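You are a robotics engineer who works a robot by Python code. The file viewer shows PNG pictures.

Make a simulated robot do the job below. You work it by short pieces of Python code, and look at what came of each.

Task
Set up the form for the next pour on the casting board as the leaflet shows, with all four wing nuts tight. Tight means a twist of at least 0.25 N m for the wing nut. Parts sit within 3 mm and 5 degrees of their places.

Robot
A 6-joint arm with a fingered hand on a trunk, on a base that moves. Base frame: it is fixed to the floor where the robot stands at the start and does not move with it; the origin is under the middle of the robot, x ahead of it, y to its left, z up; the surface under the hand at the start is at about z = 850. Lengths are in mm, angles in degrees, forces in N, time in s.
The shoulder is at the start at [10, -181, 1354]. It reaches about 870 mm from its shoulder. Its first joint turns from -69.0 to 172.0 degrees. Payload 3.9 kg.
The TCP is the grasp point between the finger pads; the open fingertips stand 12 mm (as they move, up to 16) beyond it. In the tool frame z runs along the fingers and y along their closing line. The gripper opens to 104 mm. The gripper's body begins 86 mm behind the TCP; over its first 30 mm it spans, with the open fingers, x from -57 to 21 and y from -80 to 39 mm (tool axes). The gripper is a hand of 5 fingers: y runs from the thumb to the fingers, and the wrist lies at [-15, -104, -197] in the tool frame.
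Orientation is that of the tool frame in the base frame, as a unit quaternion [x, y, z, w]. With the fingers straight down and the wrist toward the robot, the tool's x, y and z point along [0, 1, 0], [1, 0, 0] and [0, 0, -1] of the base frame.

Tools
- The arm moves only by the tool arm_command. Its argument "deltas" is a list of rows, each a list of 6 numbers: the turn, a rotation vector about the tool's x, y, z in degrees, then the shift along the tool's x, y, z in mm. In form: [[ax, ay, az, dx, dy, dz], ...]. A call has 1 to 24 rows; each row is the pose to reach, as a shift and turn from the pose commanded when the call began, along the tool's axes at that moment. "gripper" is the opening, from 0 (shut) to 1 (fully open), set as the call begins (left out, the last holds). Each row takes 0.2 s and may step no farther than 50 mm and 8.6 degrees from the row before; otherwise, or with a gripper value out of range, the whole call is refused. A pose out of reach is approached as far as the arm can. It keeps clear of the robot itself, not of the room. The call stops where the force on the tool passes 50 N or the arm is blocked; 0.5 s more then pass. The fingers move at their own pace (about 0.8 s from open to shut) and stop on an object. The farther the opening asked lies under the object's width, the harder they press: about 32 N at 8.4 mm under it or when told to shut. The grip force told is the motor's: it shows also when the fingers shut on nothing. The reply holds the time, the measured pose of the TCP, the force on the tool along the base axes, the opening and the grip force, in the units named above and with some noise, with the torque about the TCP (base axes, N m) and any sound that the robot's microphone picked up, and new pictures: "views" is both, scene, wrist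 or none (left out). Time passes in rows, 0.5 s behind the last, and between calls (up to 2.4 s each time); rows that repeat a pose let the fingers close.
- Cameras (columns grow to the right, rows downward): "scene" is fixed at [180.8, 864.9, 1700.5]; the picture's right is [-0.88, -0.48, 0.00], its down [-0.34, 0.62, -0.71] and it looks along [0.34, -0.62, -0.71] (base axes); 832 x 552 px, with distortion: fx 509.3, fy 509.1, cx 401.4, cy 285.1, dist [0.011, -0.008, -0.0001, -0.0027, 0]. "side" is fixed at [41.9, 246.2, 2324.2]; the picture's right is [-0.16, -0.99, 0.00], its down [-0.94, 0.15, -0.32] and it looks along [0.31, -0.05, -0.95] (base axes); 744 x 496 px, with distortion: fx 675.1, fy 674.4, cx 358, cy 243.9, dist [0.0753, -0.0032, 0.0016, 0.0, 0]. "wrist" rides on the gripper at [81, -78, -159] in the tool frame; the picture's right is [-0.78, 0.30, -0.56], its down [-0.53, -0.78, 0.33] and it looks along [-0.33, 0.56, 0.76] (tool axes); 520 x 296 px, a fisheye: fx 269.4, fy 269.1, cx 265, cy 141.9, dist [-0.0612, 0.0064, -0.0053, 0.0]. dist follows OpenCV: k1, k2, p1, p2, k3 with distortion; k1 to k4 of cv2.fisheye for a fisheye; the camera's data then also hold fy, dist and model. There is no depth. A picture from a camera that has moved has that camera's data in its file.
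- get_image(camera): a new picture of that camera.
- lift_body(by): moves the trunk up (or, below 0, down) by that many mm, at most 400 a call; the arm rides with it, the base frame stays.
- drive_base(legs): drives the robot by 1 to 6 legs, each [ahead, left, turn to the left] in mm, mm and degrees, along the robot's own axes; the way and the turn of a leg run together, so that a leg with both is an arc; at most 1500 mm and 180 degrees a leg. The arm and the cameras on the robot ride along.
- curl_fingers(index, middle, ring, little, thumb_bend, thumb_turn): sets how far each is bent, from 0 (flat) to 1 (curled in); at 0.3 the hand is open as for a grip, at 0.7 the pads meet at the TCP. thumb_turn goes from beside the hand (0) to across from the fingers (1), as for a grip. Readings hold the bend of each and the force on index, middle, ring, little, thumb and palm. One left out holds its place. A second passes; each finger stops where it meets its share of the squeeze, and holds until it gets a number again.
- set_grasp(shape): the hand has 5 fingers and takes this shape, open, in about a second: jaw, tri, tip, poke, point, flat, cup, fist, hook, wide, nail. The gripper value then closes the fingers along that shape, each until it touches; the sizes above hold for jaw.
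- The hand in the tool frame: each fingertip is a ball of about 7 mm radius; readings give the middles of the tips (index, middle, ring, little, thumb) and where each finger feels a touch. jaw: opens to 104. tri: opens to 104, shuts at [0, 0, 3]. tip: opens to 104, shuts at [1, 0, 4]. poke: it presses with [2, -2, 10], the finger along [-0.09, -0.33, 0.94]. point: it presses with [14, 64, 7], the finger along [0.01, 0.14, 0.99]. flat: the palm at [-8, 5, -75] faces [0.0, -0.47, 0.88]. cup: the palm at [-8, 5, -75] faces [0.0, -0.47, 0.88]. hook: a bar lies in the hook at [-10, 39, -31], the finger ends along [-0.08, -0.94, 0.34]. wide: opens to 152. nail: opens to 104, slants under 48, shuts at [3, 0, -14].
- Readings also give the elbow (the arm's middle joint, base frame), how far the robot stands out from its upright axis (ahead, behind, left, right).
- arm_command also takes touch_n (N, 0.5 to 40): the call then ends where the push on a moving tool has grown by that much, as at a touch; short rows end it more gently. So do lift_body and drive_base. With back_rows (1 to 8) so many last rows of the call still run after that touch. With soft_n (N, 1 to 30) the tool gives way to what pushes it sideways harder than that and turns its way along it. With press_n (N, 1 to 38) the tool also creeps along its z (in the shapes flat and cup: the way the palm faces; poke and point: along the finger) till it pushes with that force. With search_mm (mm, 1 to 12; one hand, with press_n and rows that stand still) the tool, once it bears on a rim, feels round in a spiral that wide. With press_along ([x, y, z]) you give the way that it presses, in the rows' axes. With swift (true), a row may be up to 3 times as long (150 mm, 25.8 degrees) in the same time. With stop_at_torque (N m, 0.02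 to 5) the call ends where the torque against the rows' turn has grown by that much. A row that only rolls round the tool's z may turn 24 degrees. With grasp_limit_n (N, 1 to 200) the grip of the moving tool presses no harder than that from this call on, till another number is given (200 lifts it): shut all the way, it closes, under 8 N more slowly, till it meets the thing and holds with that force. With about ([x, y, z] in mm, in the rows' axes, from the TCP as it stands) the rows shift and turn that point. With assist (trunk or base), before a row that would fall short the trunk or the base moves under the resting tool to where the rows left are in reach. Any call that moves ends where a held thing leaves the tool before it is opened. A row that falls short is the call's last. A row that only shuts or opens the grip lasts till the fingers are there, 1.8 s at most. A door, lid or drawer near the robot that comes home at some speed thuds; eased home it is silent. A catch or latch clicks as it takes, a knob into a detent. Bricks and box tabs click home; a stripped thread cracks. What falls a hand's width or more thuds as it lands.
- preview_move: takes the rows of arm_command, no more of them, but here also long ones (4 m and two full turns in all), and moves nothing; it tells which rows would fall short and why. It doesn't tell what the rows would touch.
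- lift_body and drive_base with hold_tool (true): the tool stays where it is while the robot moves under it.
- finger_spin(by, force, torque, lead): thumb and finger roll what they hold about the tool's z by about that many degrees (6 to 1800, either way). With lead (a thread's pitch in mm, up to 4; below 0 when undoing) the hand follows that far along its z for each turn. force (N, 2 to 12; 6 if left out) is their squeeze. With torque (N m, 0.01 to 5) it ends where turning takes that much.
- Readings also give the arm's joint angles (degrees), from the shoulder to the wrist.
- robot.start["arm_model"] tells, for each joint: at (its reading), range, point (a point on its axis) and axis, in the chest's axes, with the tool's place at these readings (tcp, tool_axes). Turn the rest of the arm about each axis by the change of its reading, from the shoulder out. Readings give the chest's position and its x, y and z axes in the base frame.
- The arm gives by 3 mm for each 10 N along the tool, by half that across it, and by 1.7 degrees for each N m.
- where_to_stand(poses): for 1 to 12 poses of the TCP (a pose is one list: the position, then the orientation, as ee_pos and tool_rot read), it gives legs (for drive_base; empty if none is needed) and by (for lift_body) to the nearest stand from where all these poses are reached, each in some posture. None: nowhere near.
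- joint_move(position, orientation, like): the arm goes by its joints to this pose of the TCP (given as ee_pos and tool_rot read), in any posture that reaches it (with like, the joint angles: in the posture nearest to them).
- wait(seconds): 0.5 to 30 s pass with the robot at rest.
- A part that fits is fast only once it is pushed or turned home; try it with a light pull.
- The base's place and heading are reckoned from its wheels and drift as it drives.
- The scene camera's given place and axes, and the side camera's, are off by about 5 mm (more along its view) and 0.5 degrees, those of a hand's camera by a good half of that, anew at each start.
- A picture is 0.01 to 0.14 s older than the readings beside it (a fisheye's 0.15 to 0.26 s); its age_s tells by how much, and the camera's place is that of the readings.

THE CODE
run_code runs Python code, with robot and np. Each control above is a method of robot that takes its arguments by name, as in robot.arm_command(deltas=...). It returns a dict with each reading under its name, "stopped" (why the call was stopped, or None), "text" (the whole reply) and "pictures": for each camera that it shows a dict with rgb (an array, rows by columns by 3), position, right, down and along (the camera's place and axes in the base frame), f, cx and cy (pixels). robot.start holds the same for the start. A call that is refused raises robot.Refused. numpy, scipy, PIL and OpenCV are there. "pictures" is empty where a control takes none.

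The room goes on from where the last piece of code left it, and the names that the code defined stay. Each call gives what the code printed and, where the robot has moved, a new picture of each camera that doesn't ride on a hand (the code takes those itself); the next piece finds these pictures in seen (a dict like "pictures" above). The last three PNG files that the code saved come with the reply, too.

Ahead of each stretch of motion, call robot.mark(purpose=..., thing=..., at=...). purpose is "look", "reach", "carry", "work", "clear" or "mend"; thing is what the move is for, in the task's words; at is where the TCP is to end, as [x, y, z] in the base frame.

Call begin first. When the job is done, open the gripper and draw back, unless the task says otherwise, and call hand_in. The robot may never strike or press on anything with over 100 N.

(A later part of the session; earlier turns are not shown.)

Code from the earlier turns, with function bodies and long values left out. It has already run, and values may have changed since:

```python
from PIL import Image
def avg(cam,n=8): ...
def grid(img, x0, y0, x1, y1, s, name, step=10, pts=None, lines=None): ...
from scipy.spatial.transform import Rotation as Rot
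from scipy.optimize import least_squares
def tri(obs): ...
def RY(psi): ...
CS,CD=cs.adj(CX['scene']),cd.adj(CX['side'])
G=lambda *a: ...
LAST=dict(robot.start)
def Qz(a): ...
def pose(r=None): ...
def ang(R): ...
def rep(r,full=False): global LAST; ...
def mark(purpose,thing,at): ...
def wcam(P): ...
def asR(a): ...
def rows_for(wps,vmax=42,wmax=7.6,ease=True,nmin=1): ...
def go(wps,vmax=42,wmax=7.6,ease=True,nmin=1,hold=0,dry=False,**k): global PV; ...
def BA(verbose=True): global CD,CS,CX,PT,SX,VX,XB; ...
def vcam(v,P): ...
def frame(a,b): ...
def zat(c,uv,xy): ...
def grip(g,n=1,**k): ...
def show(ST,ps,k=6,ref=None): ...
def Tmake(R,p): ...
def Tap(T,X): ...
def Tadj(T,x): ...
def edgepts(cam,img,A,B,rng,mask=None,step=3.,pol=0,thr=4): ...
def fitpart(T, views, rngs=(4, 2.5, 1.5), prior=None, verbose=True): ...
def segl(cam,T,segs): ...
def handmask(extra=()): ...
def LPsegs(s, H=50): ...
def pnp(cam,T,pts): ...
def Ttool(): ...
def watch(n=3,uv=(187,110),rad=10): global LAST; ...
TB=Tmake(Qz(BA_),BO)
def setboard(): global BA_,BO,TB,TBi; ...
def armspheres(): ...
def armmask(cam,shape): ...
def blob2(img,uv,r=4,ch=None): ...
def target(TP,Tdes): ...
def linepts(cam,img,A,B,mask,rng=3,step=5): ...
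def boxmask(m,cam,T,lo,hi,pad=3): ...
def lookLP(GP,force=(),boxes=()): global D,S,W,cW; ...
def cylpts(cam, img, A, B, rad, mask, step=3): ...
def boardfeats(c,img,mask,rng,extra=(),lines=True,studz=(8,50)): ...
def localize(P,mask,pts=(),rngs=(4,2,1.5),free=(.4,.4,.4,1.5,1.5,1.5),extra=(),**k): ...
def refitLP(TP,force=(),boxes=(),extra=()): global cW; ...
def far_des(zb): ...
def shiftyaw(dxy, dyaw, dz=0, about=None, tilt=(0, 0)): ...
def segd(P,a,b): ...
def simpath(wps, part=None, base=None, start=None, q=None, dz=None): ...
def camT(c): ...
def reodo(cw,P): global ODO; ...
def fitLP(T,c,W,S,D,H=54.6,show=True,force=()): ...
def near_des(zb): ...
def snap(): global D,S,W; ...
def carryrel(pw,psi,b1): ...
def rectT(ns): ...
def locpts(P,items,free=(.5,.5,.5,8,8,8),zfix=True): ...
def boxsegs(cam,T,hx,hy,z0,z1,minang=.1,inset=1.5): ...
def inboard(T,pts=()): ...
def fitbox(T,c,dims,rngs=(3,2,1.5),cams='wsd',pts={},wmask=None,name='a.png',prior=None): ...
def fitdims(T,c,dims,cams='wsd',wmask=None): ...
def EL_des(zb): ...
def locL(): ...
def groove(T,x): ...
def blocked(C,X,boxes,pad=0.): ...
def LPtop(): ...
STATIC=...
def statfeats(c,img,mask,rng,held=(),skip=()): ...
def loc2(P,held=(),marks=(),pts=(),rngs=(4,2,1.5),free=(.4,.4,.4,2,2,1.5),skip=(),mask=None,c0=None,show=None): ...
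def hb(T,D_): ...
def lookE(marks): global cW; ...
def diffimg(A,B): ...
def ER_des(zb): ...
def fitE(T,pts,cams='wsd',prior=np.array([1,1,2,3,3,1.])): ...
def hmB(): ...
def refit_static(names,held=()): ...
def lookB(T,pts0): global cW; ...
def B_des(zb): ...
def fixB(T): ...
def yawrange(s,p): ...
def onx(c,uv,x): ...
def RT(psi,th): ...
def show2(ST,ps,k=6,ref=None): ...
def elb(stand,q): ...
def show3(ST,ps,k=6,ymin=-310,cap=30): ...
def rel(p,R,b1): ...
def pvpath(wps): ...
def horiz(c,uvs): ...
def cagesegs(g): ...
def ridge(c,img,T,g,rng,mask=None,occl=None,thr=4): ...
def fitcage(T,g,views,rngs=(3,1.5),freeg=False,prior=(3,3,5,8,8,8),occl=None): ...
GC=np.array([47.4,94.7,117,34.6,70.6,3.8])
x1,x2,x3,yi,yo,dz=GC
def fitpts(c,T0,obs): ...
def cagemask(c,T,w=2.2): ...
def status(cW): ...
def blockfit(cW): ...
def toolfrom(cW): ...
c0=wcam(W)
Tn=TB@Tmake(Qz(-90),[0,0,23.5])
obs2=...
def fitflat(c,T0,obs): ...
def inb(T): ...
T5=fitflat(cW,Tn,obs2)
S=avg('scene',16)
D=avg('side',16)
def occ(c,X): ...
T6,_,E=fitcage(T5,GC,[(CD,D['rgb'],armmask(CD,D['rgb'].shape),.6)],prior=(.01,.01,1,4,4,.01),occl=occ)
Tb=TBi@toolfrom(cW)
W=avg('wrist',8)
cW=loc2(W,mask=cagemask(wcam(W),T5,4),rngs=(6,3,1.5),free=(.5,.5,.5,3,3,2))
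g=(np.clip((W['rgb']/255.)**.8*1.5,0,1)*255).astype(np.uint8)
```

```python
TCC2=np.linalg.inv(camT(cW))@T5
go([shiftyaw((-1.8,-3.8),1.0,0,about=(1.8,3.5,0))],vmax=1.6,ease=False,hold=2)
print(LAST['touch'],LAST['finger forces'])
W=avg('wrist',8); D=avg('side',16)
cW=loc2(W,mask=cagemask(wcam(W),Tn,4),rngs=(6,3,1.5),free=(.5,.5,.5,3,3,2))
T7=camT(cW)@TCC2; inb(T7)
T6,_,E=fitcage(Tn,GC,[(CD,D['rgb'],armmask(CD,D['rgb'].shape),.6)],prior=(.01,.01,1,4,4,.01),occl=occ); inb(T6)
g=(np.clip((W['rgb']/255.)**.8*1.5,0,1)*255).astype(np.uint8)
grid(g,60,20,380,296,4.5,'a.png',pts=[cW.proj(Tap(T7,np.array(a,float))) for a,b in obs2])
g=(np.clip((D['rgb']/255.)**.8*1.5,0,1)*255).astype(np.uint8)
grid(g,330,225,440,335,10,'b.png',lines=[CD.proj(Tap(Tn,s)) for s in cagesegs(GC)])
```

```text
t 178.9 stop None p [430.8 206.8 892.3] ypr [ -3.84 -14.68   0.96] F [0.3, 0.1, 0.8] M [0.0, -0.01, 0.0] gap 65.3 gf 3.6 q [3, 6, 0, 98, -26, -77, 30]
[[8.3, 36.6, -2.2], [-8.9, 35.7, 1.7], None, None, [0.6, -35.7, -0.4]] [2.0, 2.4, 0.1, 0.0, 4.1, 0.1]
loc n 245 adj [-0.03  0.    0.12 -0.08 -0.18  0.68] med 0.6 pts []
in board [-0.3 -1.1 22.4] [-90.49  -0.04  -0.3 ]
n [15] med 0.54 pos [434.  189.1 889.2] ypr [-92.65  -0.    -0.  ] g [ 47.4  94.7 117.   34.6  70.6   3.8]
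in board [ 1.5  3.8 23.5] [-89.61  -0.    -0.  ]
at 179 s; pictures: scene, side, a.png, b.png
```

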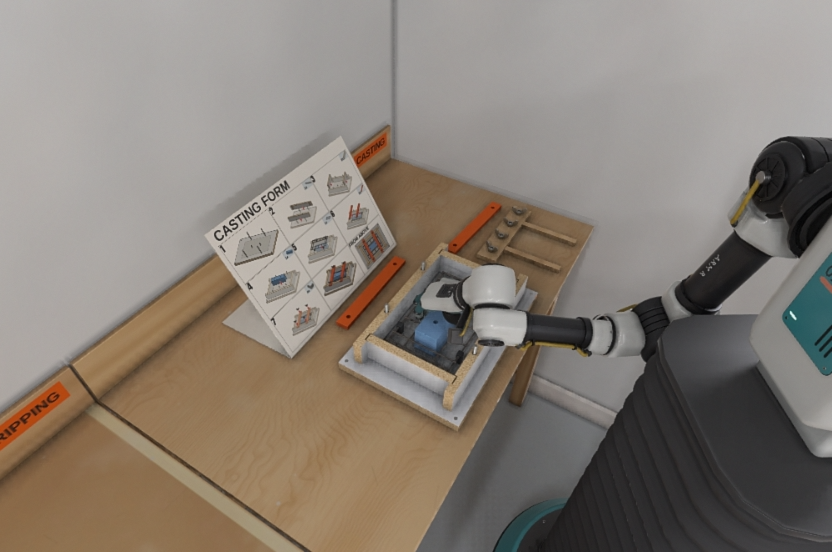

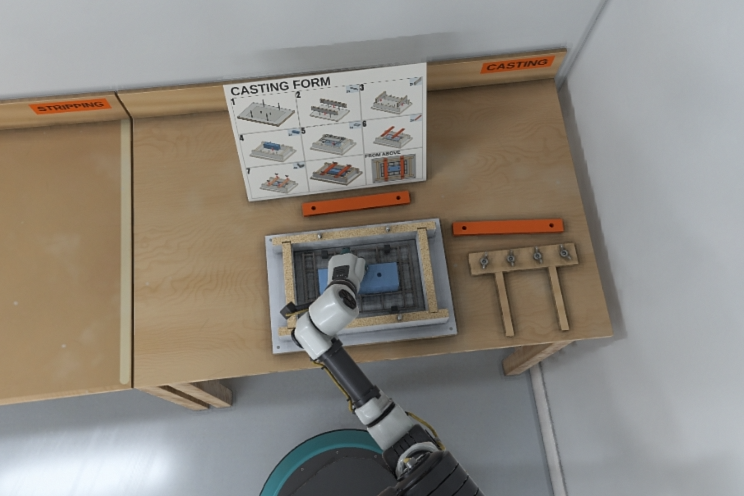

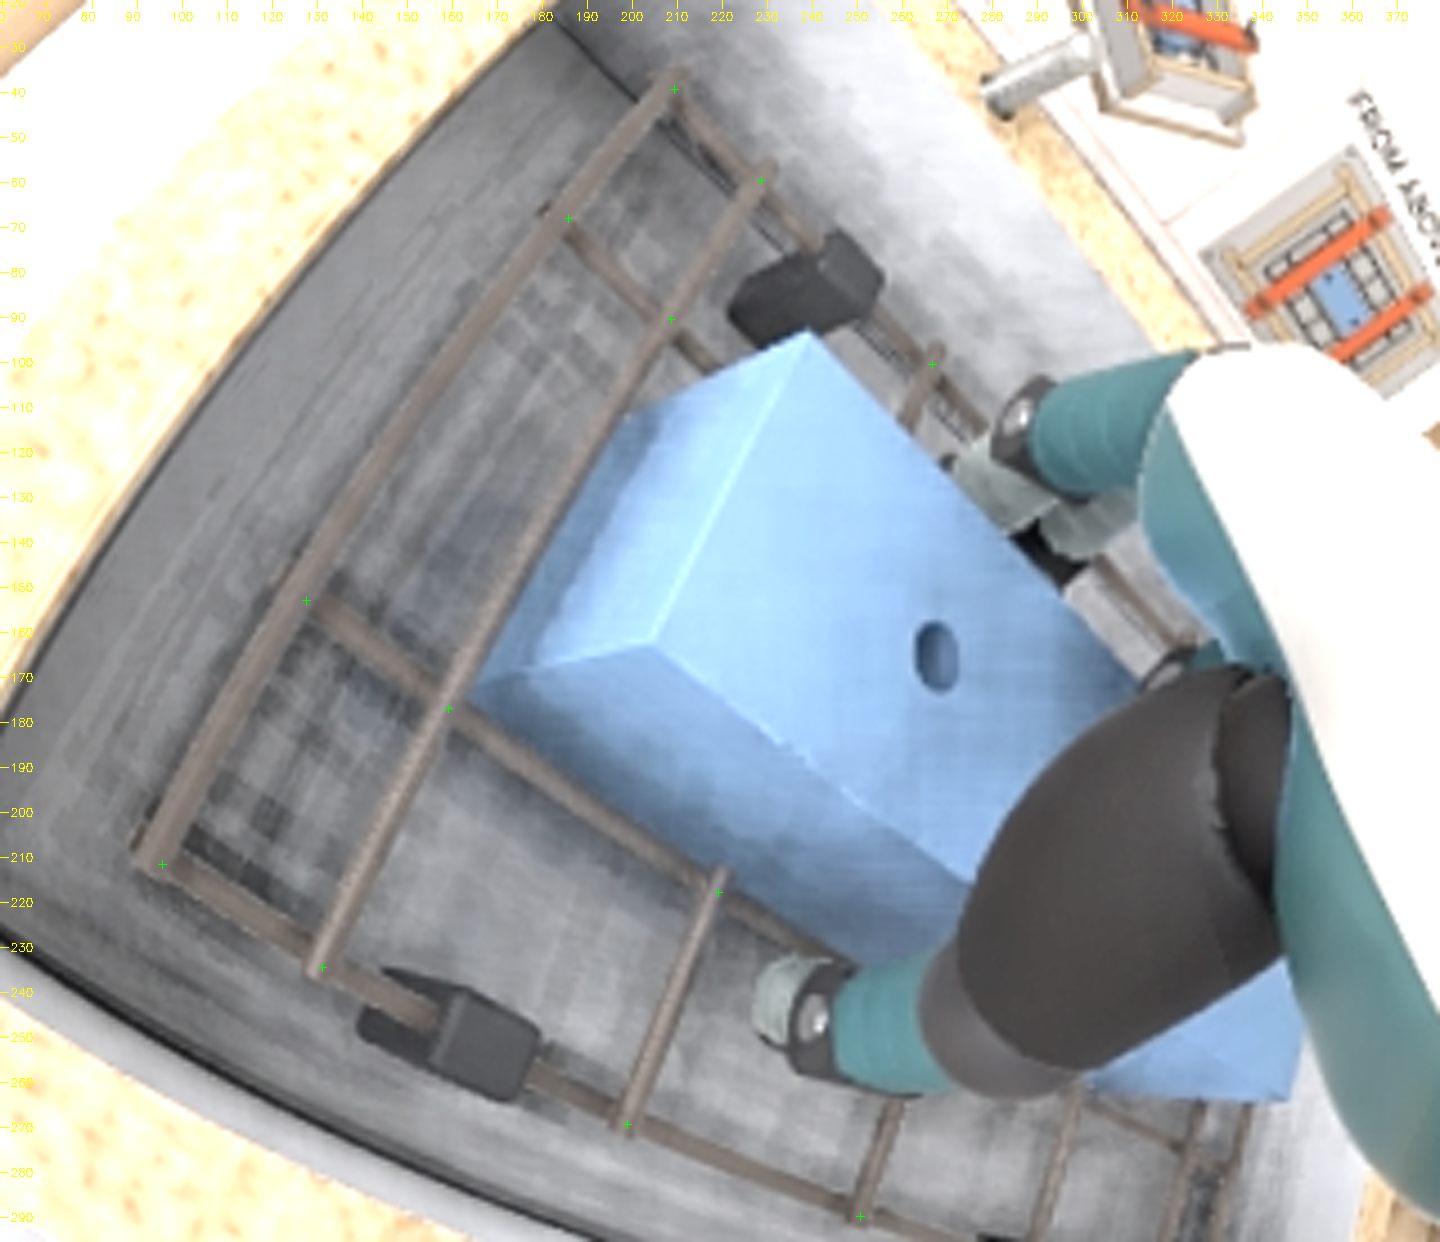

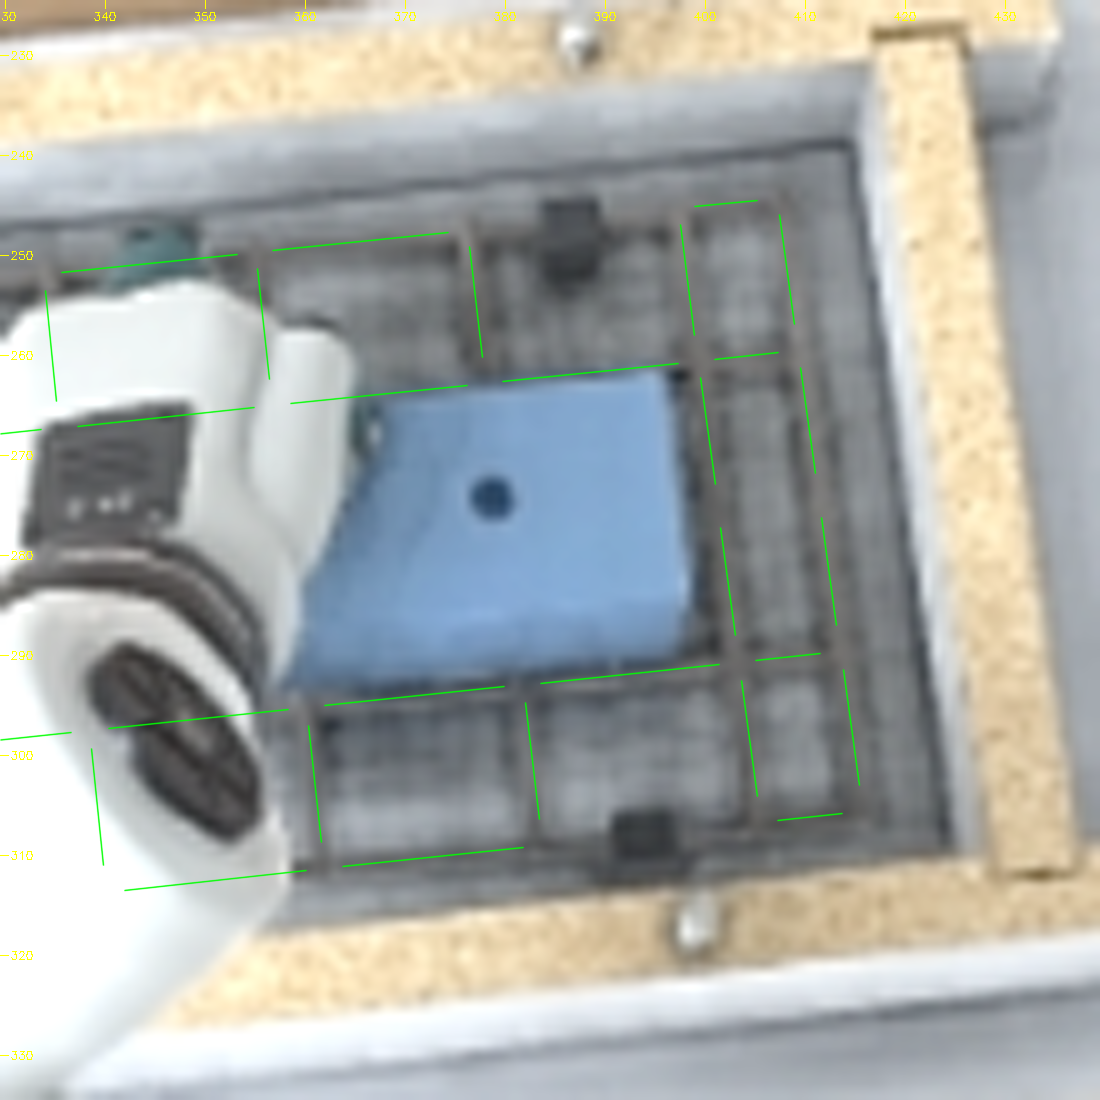

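```python
p,R=pose()
mark('clear','wire cage',(p[0],p[1],965))
go([(p,R)],hold=0,gripper=86/104) if False else None
rows=np.vstack([np.zeros((1,6)),rows_for([(p+[0,0,28],R),(p+[2,-6,72],RT(-4,9))],vmax=22)])
rep(robot.arm_command(deltas=rows.round(3).tolist(),gripper=86/104))
cb=(PT['b2L']+PT['b2R'])/2; d=PT['b2L']-PT['b2R']; psb=np.degrees(np.arctan2(d[1],d[0]))-90; print(cb,psb,PT['b1L'],PT['b1R'])
mark('reach','orange bar',(cb[0],cb[1],859))
go([((470,30,978),RT(-6,2)),((503,-130,950),psb),((cb[0],cb[1],900),psb)],gripper=47/104,grasp_limit_n=16,hold=3)
snap(); print(LAST['fingertips'])
Image.fromarray(W['rgb']).resize((1560,888),Image.BICUBIC).save('w.png')
```

```text
t 181.3 stop None p [431.6 199.3 964.5] ypr [-3.85 -9.31  0.76] F [0.0, 0.8, 0.1] M [-0.03, 0.02, 0.02] gap 85.0 gf 0.2 q [4, 12, 0, 111, -16, -89, 29]
[ 512.11 -173.73  858.64] -7.435907138214333 [629.89 260.37 858.61] [623.52  61.27 858.62]
Traceback (most recent call last):
  File "code117", line 9, in <module>
    go([((470,30,978),RT(-6,2)),((503,-130,950),psb),((cb[0],cb[1],900),psb)],gripper=47/104,grasp_limit_n=16,hold=3)
    ~~^^^^^^^^^^^^^^^^^^^^^^^^^^^^^^^^^^^^^^^^^^^^^^^^^^^^^^^^^^^^^^^^^^^^^^^^^^^^^^^^^^^^^^^^^^^^^^^^^^^^^^^^^^^^^^^
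  File "code14", line 28, in go
    assert pvok(pv),pv['text']
           ~~~~^^^^
AssertionError: would fall short: row 5, 6, 7, 8, 9, 10, 11, 12, 13, 14, 15 (row 5: the arm can't take that pose from this posture; short by 27.0 mm and 1.0 degrees; another posture of the arm reaches the last pose; with assist the robot looks for a place from which the rows are in reach)
fingertips at the last pose, as now bent (base frame): [[573.0, -167.0, 897.0], [572.0, -184.0, 897.0], [512.0, -193.0, 956.0], [510.0, -205.0, 961.0], [472.0, -163.0, 897.0]]
at 181 s; pictures: scene, side
```

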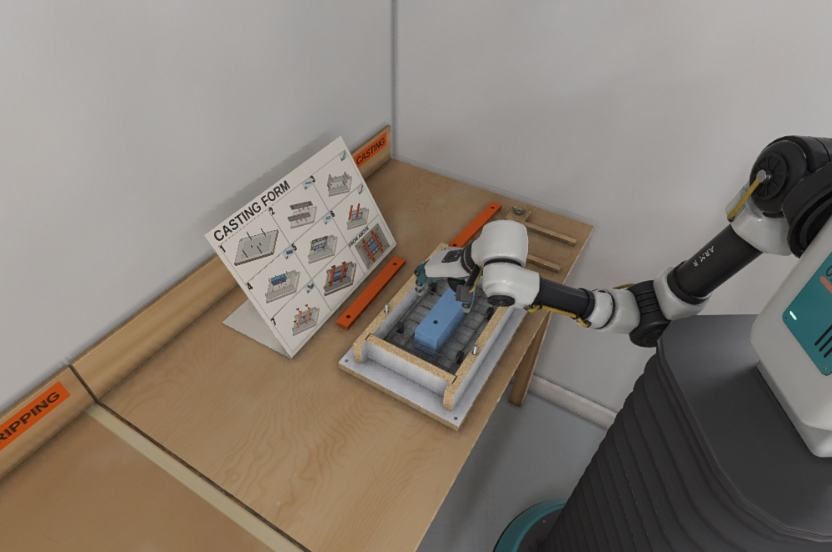

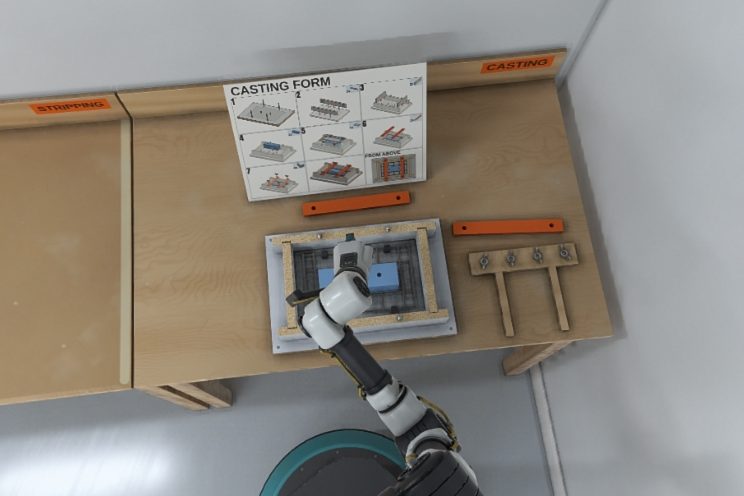

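```python
simpath([((470,30,978),RT(-6,2)),((503,-130,950),psb),((cb[0],cb[1],900),psb),((cb[0],cb[1],859),psb)])
z=np.zeros(3)
PB2=[((512,-173,859),-7,None),((500,-140,960),-7,None),((428,110,928),87,None),((428,110,975),87,None)]
PB1=[((620,160,859),-2,None),((600,160,970),-2,None),((436,260,928),87,None),((436,260,975),87,None)]
ST=G(range(-250,21,20),range(-20,421,20),range(-10,61,5),[0,-80])
print('b2'); show3(ST,PB2,5,ymin=-280); print('b1'); show3(ST,PB1,5,ymin=-280); print('both'); show3(ST,PB1+PB2,8,ymin=-280)
```

```text
[451. 115. 971.] -5 True [-9, 43, 0, 116, 11, -80, 50] m 28 elbow [  92.  -41. 1107.] part-link -1
[470.  30. 978.] -6 False [-25, 68, 0, 112, 31, -58, 66] m 32 elbow [ 121. -119. 1228.] part-link -1
[486. -50. 964.] -7 False [-37, 81, 0, 101, 44, -36, 65] m 29 elbow [ 143. -128. 1291.] part-link -1
[ 503. -130.  950.] -7 False [-56, 95, 0, 85, 56, -8, 68] m 10 elbow [ 185. -107. 1342.] part-link -1
[ 508. -152.  925.] -7 True [-47, 84, 0, 76, 45, -13, 66] m 19 elbow [ 147. -129. 1305.] part-link -1
[ 512. -174.  900.] -7 True [-23, 69, 0, 68, 61, -26, 28] m 43 elbow [ 126. -118. 1230.] part-link -1
[ 512. -174.  880.] -7 True [-16, 64, 0, 64, 59, -28, 21] m 50 elbow [ 126. -104. 1203.] part-link -1
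[ 512. -174.  859.] -7 True [-10, 60, 0, 59, 59, -29, 15] m 56 elbow [ 130.  -88. 1181.] part-link -1
b2
[-250.  -20.   45.    0.] 31 [[16, 40, 0, 55, 16, -48, 41], [11, 47, 0, 78, 20, -67, 49], [40, 27, 0, 56, 52, -78, -58], [39, 29, 0, 64, 52, -83, -52]] [-221, -260, -94, -104]
[-250.    0.   45.    0.] 31 [[14, 42, 0, 55, 19, -47, 40], [7, 51, 0, 79, 23, -64, 50], [37, 29, 0, 59, 54, -78, -58], [37, 31, 0, 66, 55, -84, -52]] [-213, -259, -93, -103]
[-250.   20.   45.    0.] 30 [[12, 44, 0, 55, 22, -45, 39], [4, 54, 0, 79, 26, -62, 51], [34, 32, 0, 61, 57, -79, -58], [34, 34, 0, 69, 59, -83, -52]] [-205, -258, -92, -103]
[-230.  -20.   40.    0.] 29 [[18, 35, 0, 58, 11, -51, 39], [16, 39, 0, 80, 13, -70, 43], [40, 20, 0, 58, 47, -80, -58], [41, 22, 0, 66, 47, -86, -52]] [-220, -245, -93, -99]
[-210.   60.   40.    0.] 29 [[5, 45, 0, 65, 22, -47, 41], [-2, 56, 0, 87, 27, -61, 53], [27, 31, 0, 75, 58, -81, -54], [27, 34, 0, 81, 60, -86, -48]] [-213, -265, -101, -111]
b1
[-110.  120.   50.    0.] 36 [[21, 27, 0, 61, -2, -57, 48], [17, 33, 0, 85, 5, -78, 49], [7, 34, 0, 102, 54, -74, -30], [8, 38, 0, 107, 57, -78, -24]] [20, -20, -56, -67]
[-90. 340.  30.   0.] 36 [[22, 27, 0, 60, 11, -51, 25], [17, 35, 0, 86, 17, -71, 30], [4, 42, 0, 102, 71, -78, -48], [4, 48, 0, 108, 75, -79, -42]] [130, 79, 22, 1]
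[-130.  160.   50.    0.] 35 [[20, 31, 0, 58, 4, -54, 46], [14, 40, 0, 84, 12, -75, 50], [3, 43, 0, 101, 63, -68, -32], [3, 49, 0, 106, 67, -70, -25]] [39, -15, -59, -75]
[-110.  300.   35.    0.] 35 [[23, 28, 0, 58, 9, -51, 29], [17, 37, 0, 84, 16, -71, 34], [4, 43, 0, 101, 70, -75, -45], [4, 49, 0, 106, 74, -76, -39]] [112, 59, 3, -16]
[-110.  240.   40.    0.] 35 [[21, 28, 0, 61, 5, -53, 37], [16, 36, 0, 86, 12, -74, 40], [4, 40, 0, 103, 64, -74, -39], [4, 46, 0, 108, 68, -76, -33]] [76, 26, -23, -40]
both
[-70. 120.  25.   0.] 15 [[39, -1, 0, 41, -23, -49, 38], [36, -3, 0, 70, -20, -72, 28], [25, -7, 0, 88, 25, -93, -54], [28, -7, 0, 93, 25, -100, -51], [-8, 40, 0, 90, 17, -52, 41], [-12, 52, 0, 110, 22, -66, 54], [12, 18, 0, 104, 50, -93, -50], [15, 20, 0, 109, 53, -98, -43]] [68, 70, 69, 76, -232, -279, -88, -95]
[-90. 320.  20.   0.] 15 [[36, 13, 0, 47, 1, -48, 17], [31, 16, 0, 75, 4, -72, 18], [19, 19, 0, 94, 53, -95, -57], [21, 21, 0, 100, 56, -100, -51], [9, 50, 0, 56, 50, -40, 1], [-14, 69, 0, 85, 51, -41, 33], [9, 45, 0, 92, 79, -84, -64], [9, 50, 0, 98, 84, -85, -58]] [157, 134, 101, 93, -59, -133, -39, -61]
[-90. 160.  25.   0.] 15 [[41, 3, 0, 39, -18, -47, 34], [36, 2, 0, 69, -14, -72, 27], [25, 0, 0, 88, 32, -93, -54], [28, 0, 0, 93, 33, -100, -50], [-5, 44, 0, 83, 23, -48, 37], [-14, 59, 0, 104, 28, -58, 54], [13, 26, 0, 100, 58, -90, -51], [14, 29, 0, 106, 61, -93, -45]] [88, 82, 73, 78, -202, -259, -87, -99]
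[-90. 340.  20.   0.] 14 [[36, 15, 0, 47, 3, -48, 16], [31, 19, 0, 75, 6, -71, 17], [18, 22, 0, 94, 56, -94, -57], [20, 25, 0, 100, 59, -98, -51], [12, 50, 0, 50, 54, -39, -6], [-14, 70, 0, 81, 55, -39, 29], [8, 48, 0, 90, 82, -83, -66], [8, 54, 0, 96, 87, -84, -61]] [165, 138, 100, 90, -37, -115, -32, -54]
[-50. 380.  15.   0.] 14 [[30, 15, 0, 58, 6, -52, 12], [27, 18, 0, 83, 8, -74, 14], [14, 23, 0, 100, 58, -96, -58], [16, 25, 0, 106, 62, -100, -52], [15, 50, 0, 48, 58, -41, -15], [-12, 69, 0, 81, 59, -40, 20], [6, 49, 0, 93, 84, -85, -69], [6, 55, 0, 98, 90, -84, -64]] [177, 153, 114, 101, -11, -86, -16, -39]
[-90. 180.  25.   0.] 14 [[39, 5, 0, 42, -15, -48, 32], [35, 5, 0, 71, -11, -72, 26], [24, 3, 0, 90, 35, -94, -54], [26, 3, 0, 96, 36, -100, -49], [-7, 46, 0, 81, 26, -45, 36], [-19, 65, 0, 102, 31, -52, 58], [11, 30, 0, 101, 62, -88, -51], [13, 34, 0, 106, 65, -91, -45]] [95, 87, 75, 78, -192, -256, -90, -105]
[-50. 400.  15.   0.] 14 [[29, 17, 0, 57, 9, -51, 10], [26, 21, 0, 83, 11, -73, 14], [13, 26, 0, 100, 62, -95, -59], [15, 30, 0, 106, 66, -98, -53], [23, 50, 0, 37, 62, -41, -26], [-9, 69, 0, 77, 63, -40, 14], [6, 51, 0, 91, 86, -84, -72], [5, 58, 0, 96, 93, -83, -66]] [185, 156, 113, 98, 15, -64, -5, -28]
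[-90. 360.  20.   0.] 14 [[35, 17, 0, 47, 6, -47, 14], [30, 22, 0, 76, 9, -71, 17], [17, 26, 0, 94, 60, -93, -58], [19, 29, 0, 100, 63, -97, -52], [18, 51, 0, 41, 59, -39, -15], [-13, 70, 0, 78, 59, -38, 23], [8, 50, 0, 88, 85, -83, -69], [7, 56, 0, 94, 90, -82, -63]] [174, 142, 100, 88, -11, -95, -22, -45]
at 181 s; pictures: none, as the robot has not moved
```

```python
snap()
L={'bl':((292,358),(249.5,201)),'br':((397,245),(426,180)),'tl':((204,235),(223,85)),'tr':((341,136),(426.5,62.5))}
LP={k:tri([(CS,a),(CD,b)]) for k,(a,b) in L.items()}
for k,v in LP.items(): print(k,v[0].round(1),np.round(v[1],1).tolist())
grid(S['rgb'],400,235,480,310,13,'a.png')
grid(S['rgb'],270,220,420,370,7,'b.png')
grid(D['rgb'],235,160,445,235,7,'c.png')
```

```text
bl [674.1 404.9 848.2] [[-0.3, -0.1], [0.1, 0.3]]
br [659.5 -14.5 847.7] [[-0.5, -0.3], [0.2, 0.6]]
tl [ 825.2  401.3 1109.4] [[0.0, 0.0], [-0.0, -0.0]]
tr [ 809.8  -19.4 1109.4] [[-0.3, -0.2], [0.1, 0.3]]
at 181 s; pictures: a.png, b.png, c.png
```

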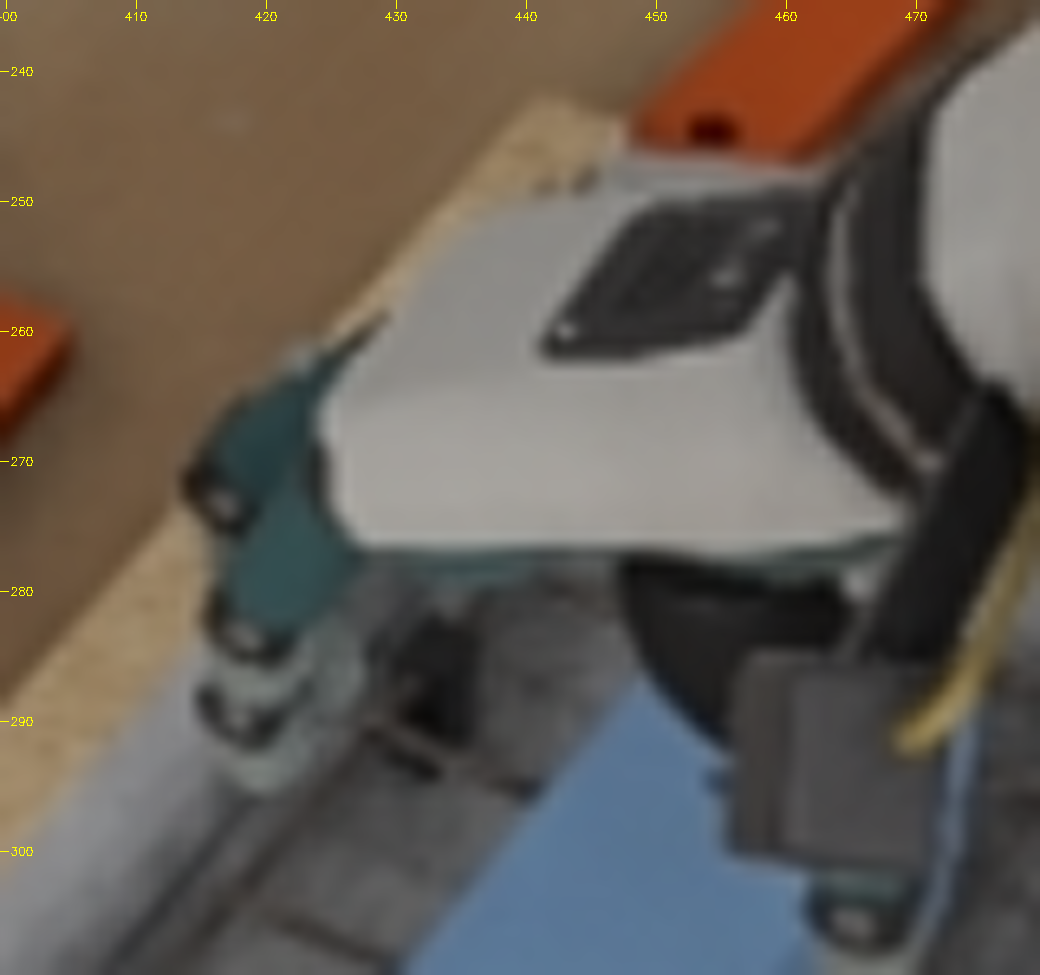

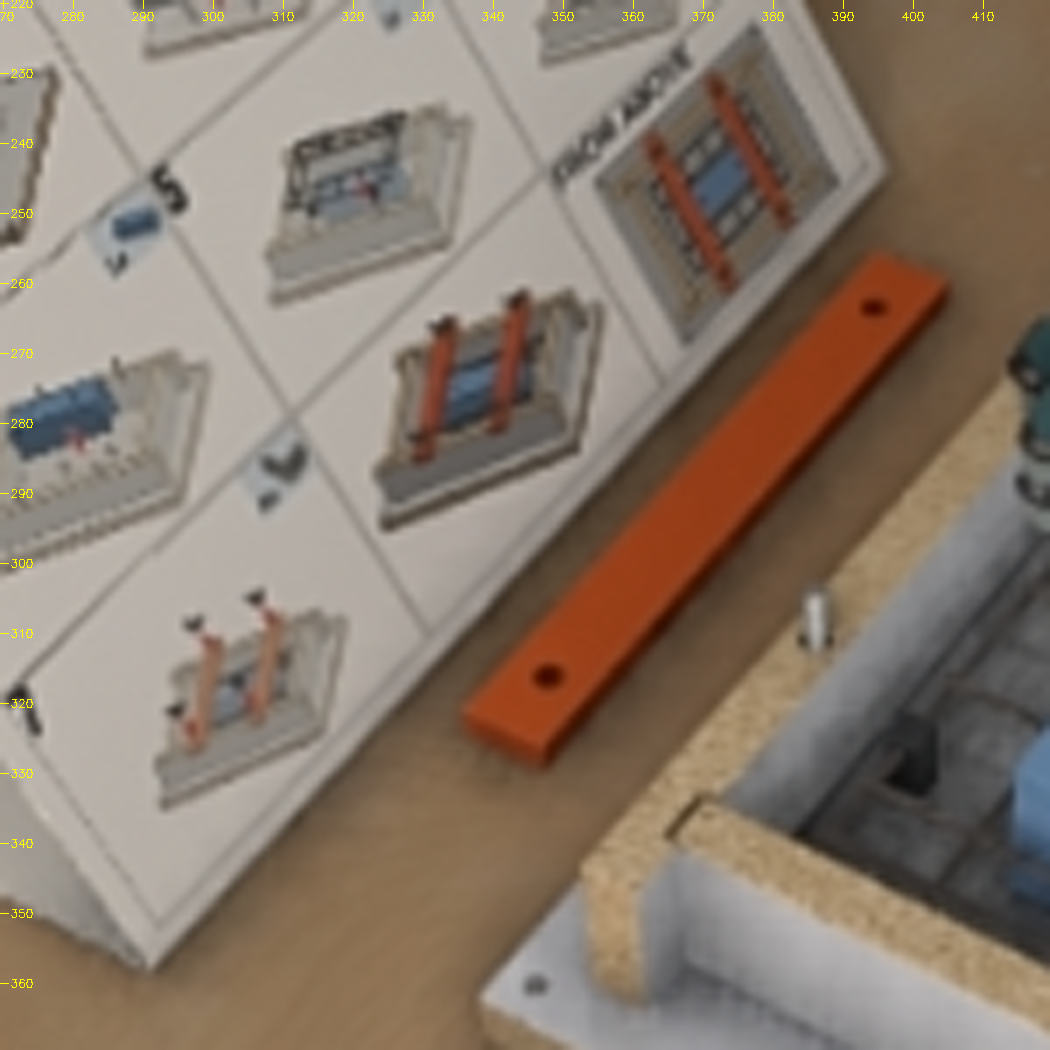

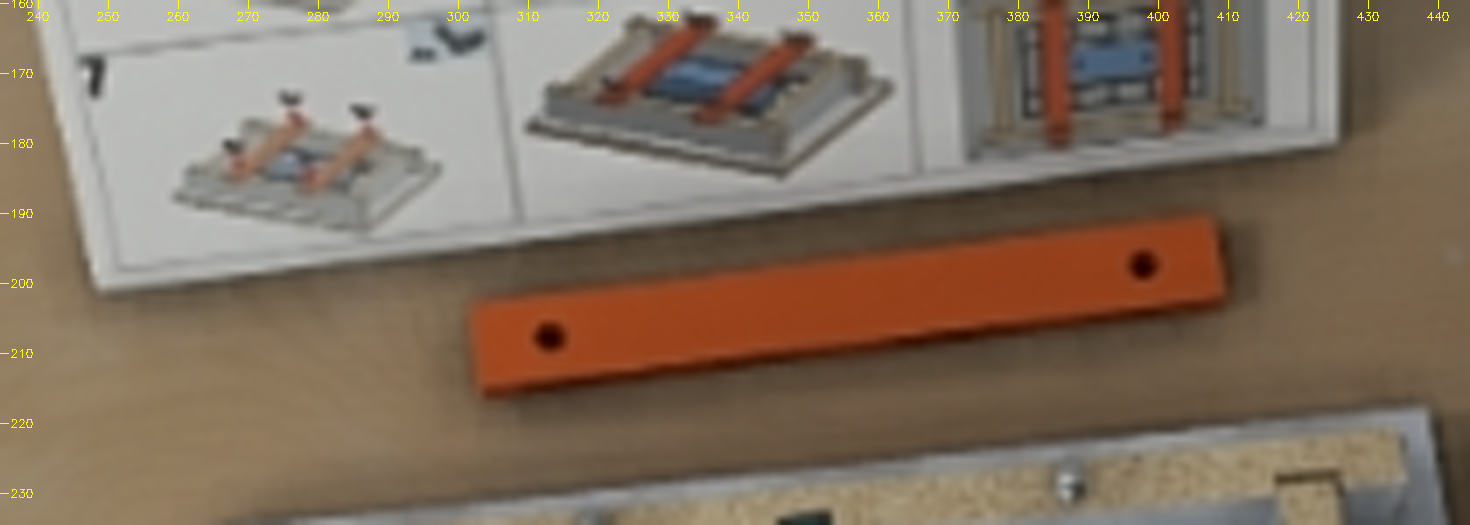

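```python
cW=loc2(W,mask=None,rngs=(6,3,1.5),free=(.5,.5,.5,3,3,2)); reodo(cW,W)
Tt=toolfrom(cW); Ti=np.linalg.inv(Tt); print(Tt[:3,3],pose()[0])
for nm,c,uv,x in [('midPIP s',CS,(416.5,273),-1.5),('idxPIP s',CS,(418.3,283.3),17),('idxDIP s',CS,(418,290),16),('idx tip',CS,(420,292),9),('thIP',CS,(465,305.3),8)]:
    print(nm,onx(c,uv,x).round(1))
print(LAST['fingertips'])
Image.fromarray(W['rgb']).resize((1560,888),Image.BICUBIC).save('w.png')
print([ (k,CD.onz(uv,858.6).round(1)) for k,uv in dict(fl=(302,202.7),fr=(407.7,190.3),nr=(409.3,202),nl=(303.5,215)).items()])
print([ (k,CS.onz(uv,858.6).round(1)) for k,uv in dict(fl=(335.7,321.3),fr=(395,255.5),nr=(405,260),nl=(347.5,327)).items()])
```

```text
loc n 438 adj [ 0.    0.12 -0.06 -0.26 -1.75  1.28] med 0.43 pts []
ODO [-5.05 -1.63 -0.47] dz -0.91
[433.05 198.66 962.65] [433.56 200.06 964.5 ]
midPIP s [ -1.5  64.3 -37. ]
idxPIP s [ 17.   49.3 -33.9]
idxDIP s [16.  52.  -8.9]
idx tip [ 9.  52.3  6.3]
thIP [  8.  -49.3 -15.4]
[[8.9, 49.7, 4.4], [-7.8, 51.1, 4.2], [-25.3, -7.3, -56.1], [-36.5, -7.6, -60.3], [0.0, -50.7, 3.5]]
[('fl', array([646.5, 283.9, 858.6])), ('fr', array([637.5,  34.9, 858.6])), ('nr', array([607.8,  36.6, 858.6])), ('nl', array([615.4, 284.6, 858.6]))]
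[('fl', array([644.9, 285.5, 858.6])), ('fr', array([636.8,  34.6, 858.6])), ('nr', array([607.3,  37.2, 858.6])), ('nl', array([613.8, 286.8, 858.6]))]
at 181 s; pictures: w.png
```

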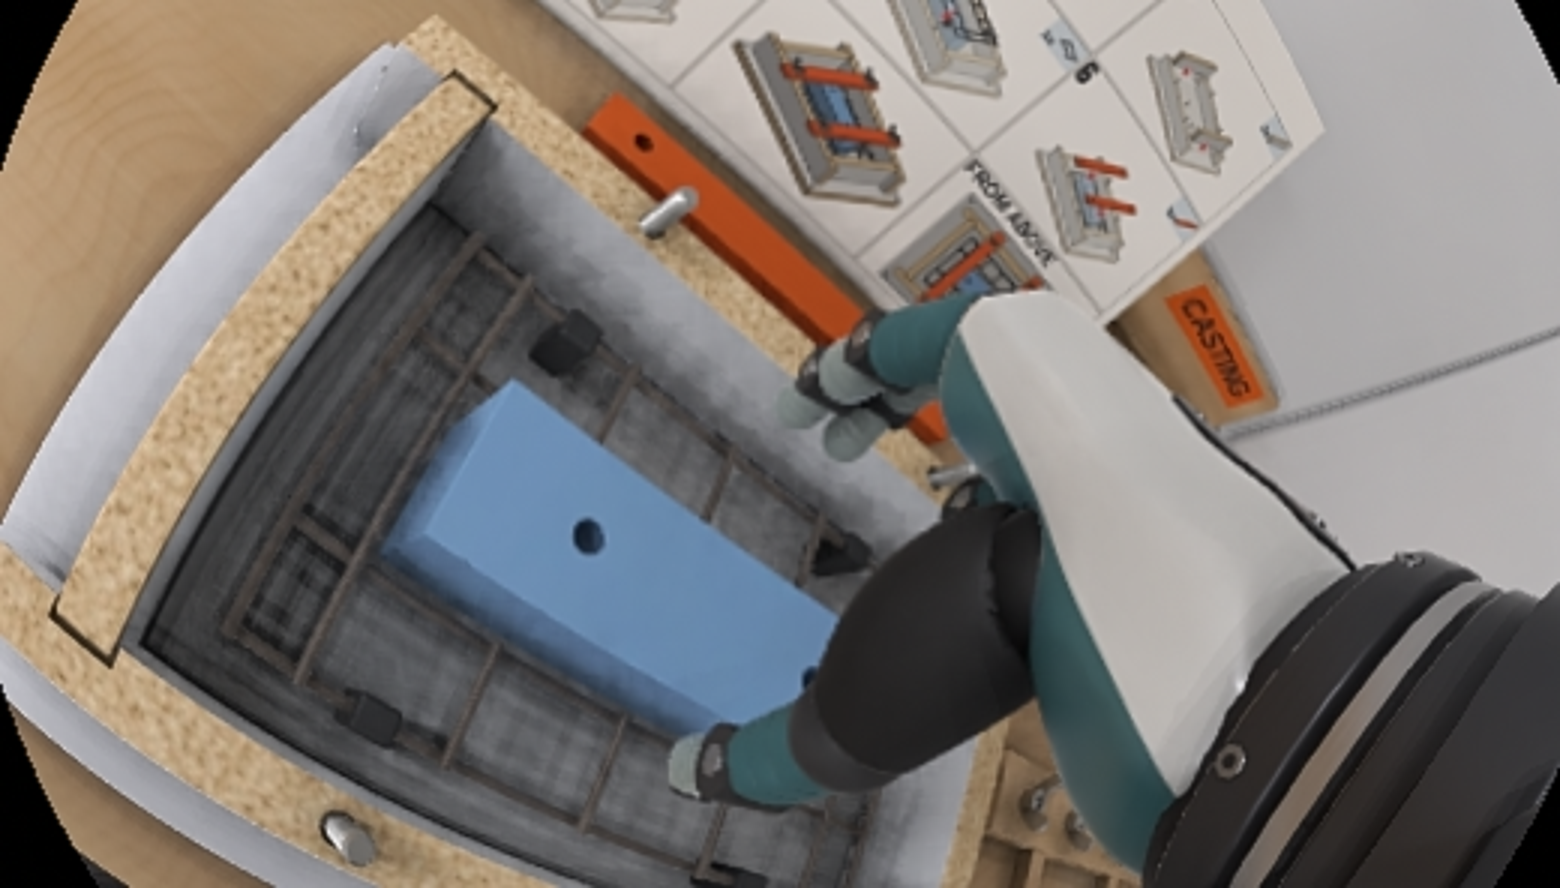

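```python
def RX(psi,a): return RY(psi)@Rot.from_euler('x',a,degrees=True).as_matrix()
cb=(PT['b1L']+PT['b1R'])/2; print(cb)
gp=np.array([618.5,cb[1]+.3,859])
mark('reach','orange bar',gp)
go([((560,175,972),RX(-2.5,-2)),((612,162,940),RX(-1.8,-3)),((gp[0],gp[1],882),RX(-1.8,-3))],gripper=51.5/104,grasp_limit_n=16,hold=3,vmax=36)
snap(); print(LAST['fingertips'])
cW=loc2(W,marks=[(PT['b1L'],5,0),(PT['b1R'],5,0)],rngs=(6,3,1.5),free=(.5,.5,.5,3,3,2),show='a.png'); reodo(cW,W)
Tt=toolfrom(cW); Ti=np.linalg.inv(Tt); print(Tt[:3,3],pose()[0]); print(Tap(Tt,np.array(LAST['fingertips'])[[0,1,4]]).round(1))
grid(S['rgb'],335,245,415,320,13,'b.png')
```

```text
[626.7  160.82 858.61]
t 184.5 stop None p [619.5 160.9 886. ] ypr [-1.93  0.26 -3.08] F [0.2, 0.3, -1.0] M [0.03, 0.0, -0.02] gap 51.3 gf 0.1 q [26, 23, 0, 62, 4, -52, 27]
[[8.1, 33.3, 3.7], [-9.0, 32.7, 3.8], [-25.3, -7.3, -56.1], [-35.6, -7.7, -62.9], [0.1, -33.0, 1.8]]
loc n 157 adj [-0.29 -0.77  0.12 -3.97  2.89  1.51] med 0.15 pts [array([-0.04,  0.06])]
ODO [-5.79 -2.01 -0.51] dz -2.72
[617.73 160.23 882.23] [618.68 160.4  886.  ]
[[651.5 167.2 880.5]
 [650.3 150.1 880.4]
 [584.9 161.4 878.4]]
at 185 s; pictures: scene, side, a.png, b.png
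```

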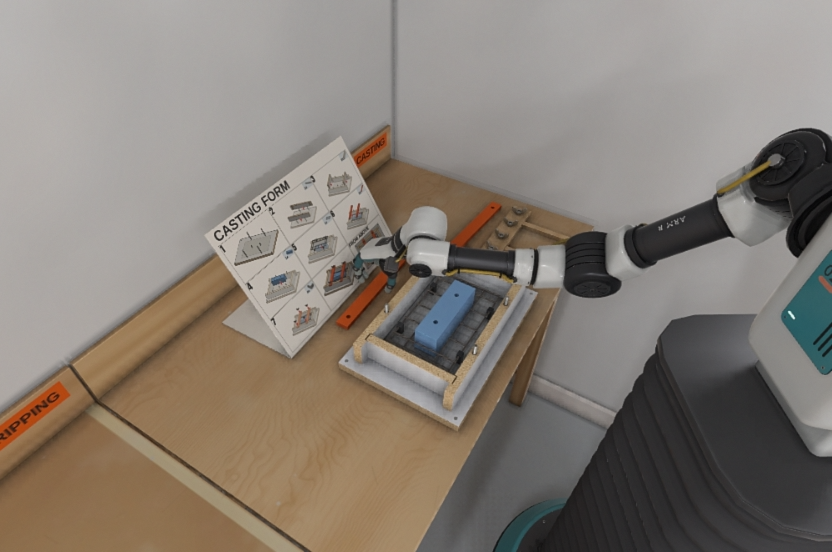

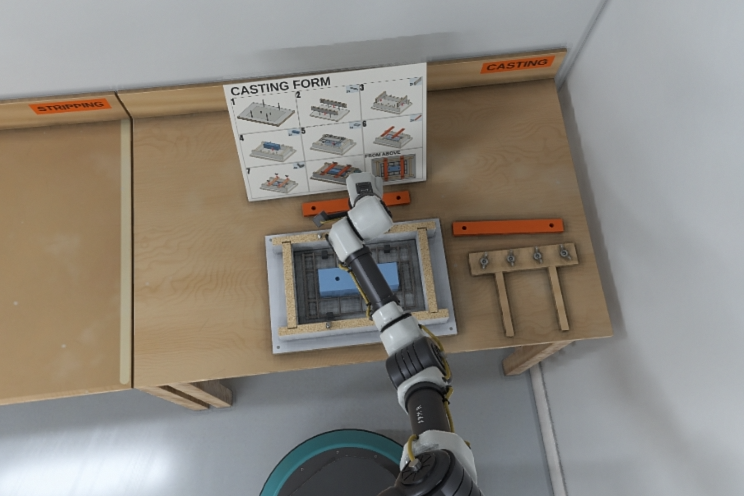

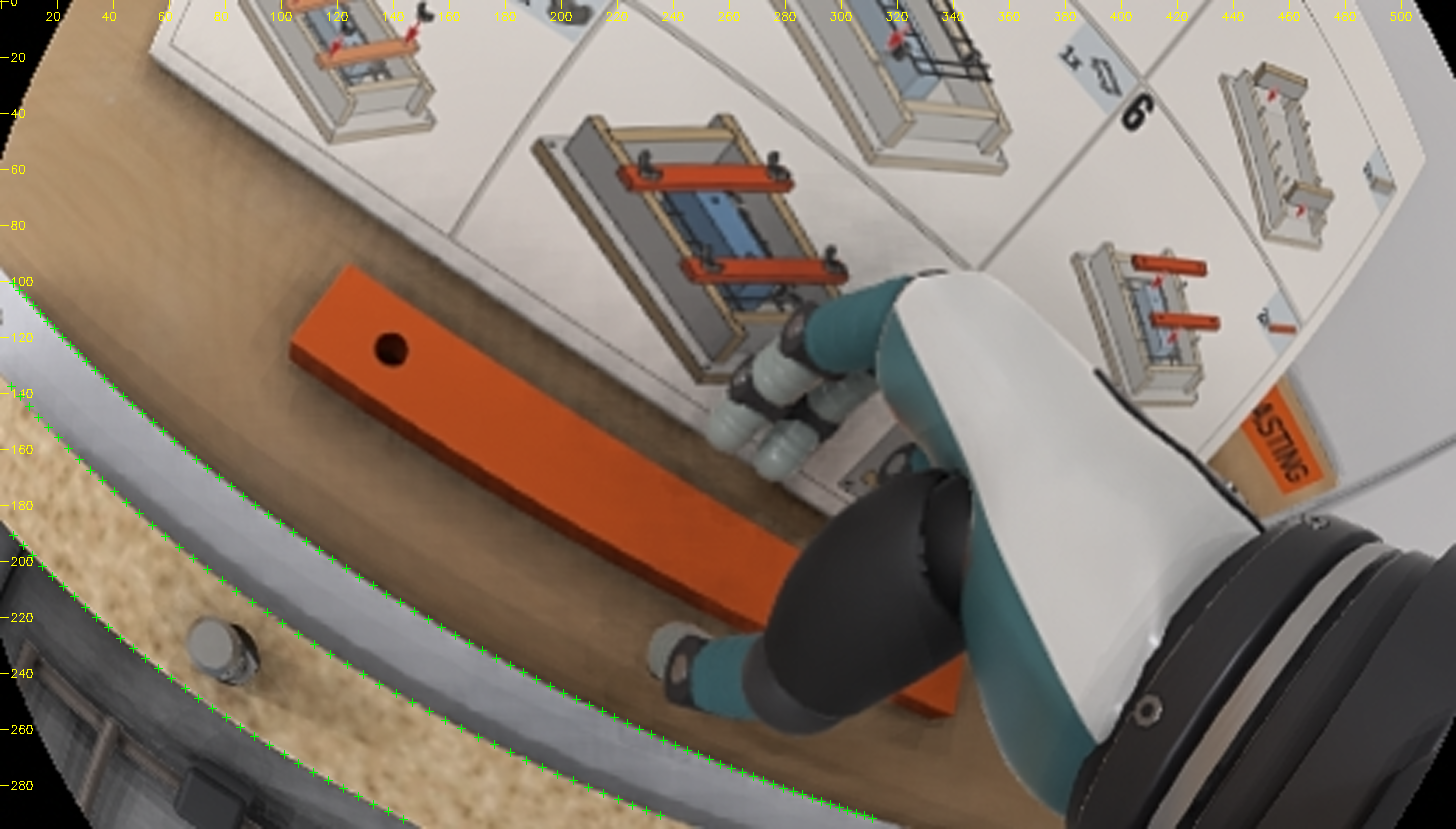

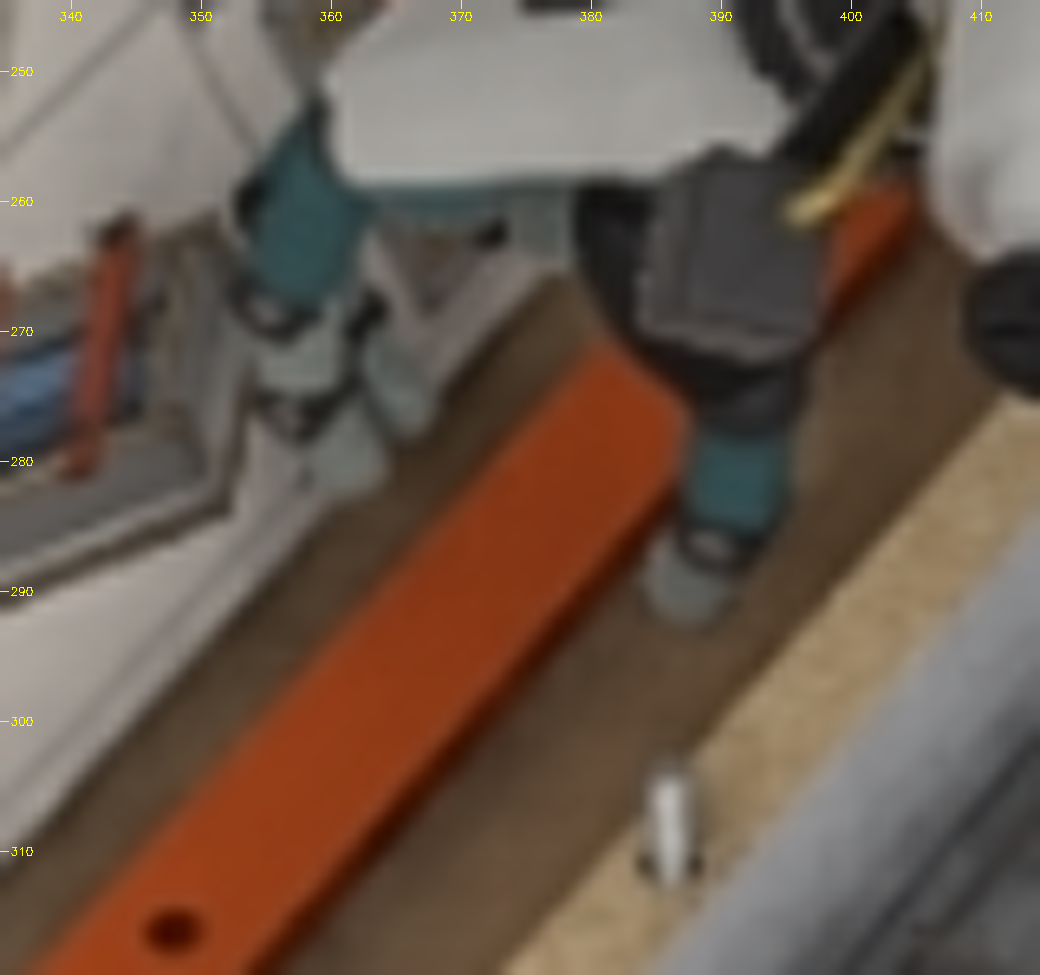

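```python
d=PT['b1L']-PT['b1R']; yb=np.degrees(np.arctan2(d[1],d[0]))
TB1=Tmake(Qz(yb),cb)
cW2=loc2(W,marks=[(PT['b1L'],5,0)],pts=[(PT['sFL'],np.array([76.3,229.7]),.3),(Tap(TB1,np.array([125,-15,0])),np.array([124.8,94]),.5),(Tap(TB1,np.array([125,15,0])),np.array([103,122.5]),.5),(Tap(TB1,np.array([-125,15,0])),np.array([340.5,250.5]),1)],rngs=(6,3,1.5),free=(.3,.3,.3,3,3,2))
Tt=toolfrom(cW2); Ti=np.linalg.inv(Tt); print(Tt[:3,3],ang(Tt[:3,:3]))
print('by picture pose',toolfrom(wcam(W))[:3,3])
for nm,c,uv,x in [('midPIP s',CS,(356,260),-9),('idxPIP s',CS,(355.7,267.7),17),('idx tip',CS,(361,279.5),8.1),('th tip',CS,(387.3,289.3),0),('thIP',CS,(389.3,286.5),8)]:
    print(nm,onx(c,uv,x).round(1))
for i in range(3):
    print(pose(robot.wait(seconds=.5))[0]) if False else None
```

```text
loc n 157 adj [-0.44 -0.48 -0.01 -3.32  2.71  2.14] med 0.18 pts [array([ 1.81, -0.05]), array([-0.8 , -0.59]), array([-0.31, -1.49]), array([-0.  ,  5.55]), array([-0.02,  0.12])]
[617.82 160.11 881.73] [-1.91  0.06 -3.46]
by picture pose [617.72 160.24 884.96]
midPIP s [ -9.   59.6 -31.6]
idxPIP s [ 17.   43.  -37.4]
idx tip [ 8.1 34.4  3. ]
th tip [  0.  -31.3   3.8]
thIP [  8.  -40.3 -17.8]
at 185 s; pictures: none, as the robot has not moved
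```

```python
p,R=pose()
go([(p+[.5,.3,-27.5],R)],vmax=3,ease=False,touch_n=2.5)
print(LAST['touch'],LAST['finger forces'])
W=avg('wrist',6); Image.fromarray(W['rgb']).resize((1560,888),Image.BICUBIC).save('w.png')
```

```text
t 186.9 stop stopped in row 10: the force on the tool changed by as much as was asked; the commanded pose now lies on the row's line, as far along as the tool got p [620.3 161.9 864.3] ypr [-2.13  0.18 -2.84] F [-0.2, -0.3, 2.1] M [-0.01, 0.02, 0.02] gap 51.8 gf 0.0 q [27, 22, 0, 56, 3, -48, 27]
[None, None, None, None, [3.9, -38.0, 12.0]] [0.0, 0.0, 0.0, 0.0, 1.3, 0.0]
at 187 s; pictures: scene, side, w.png
```

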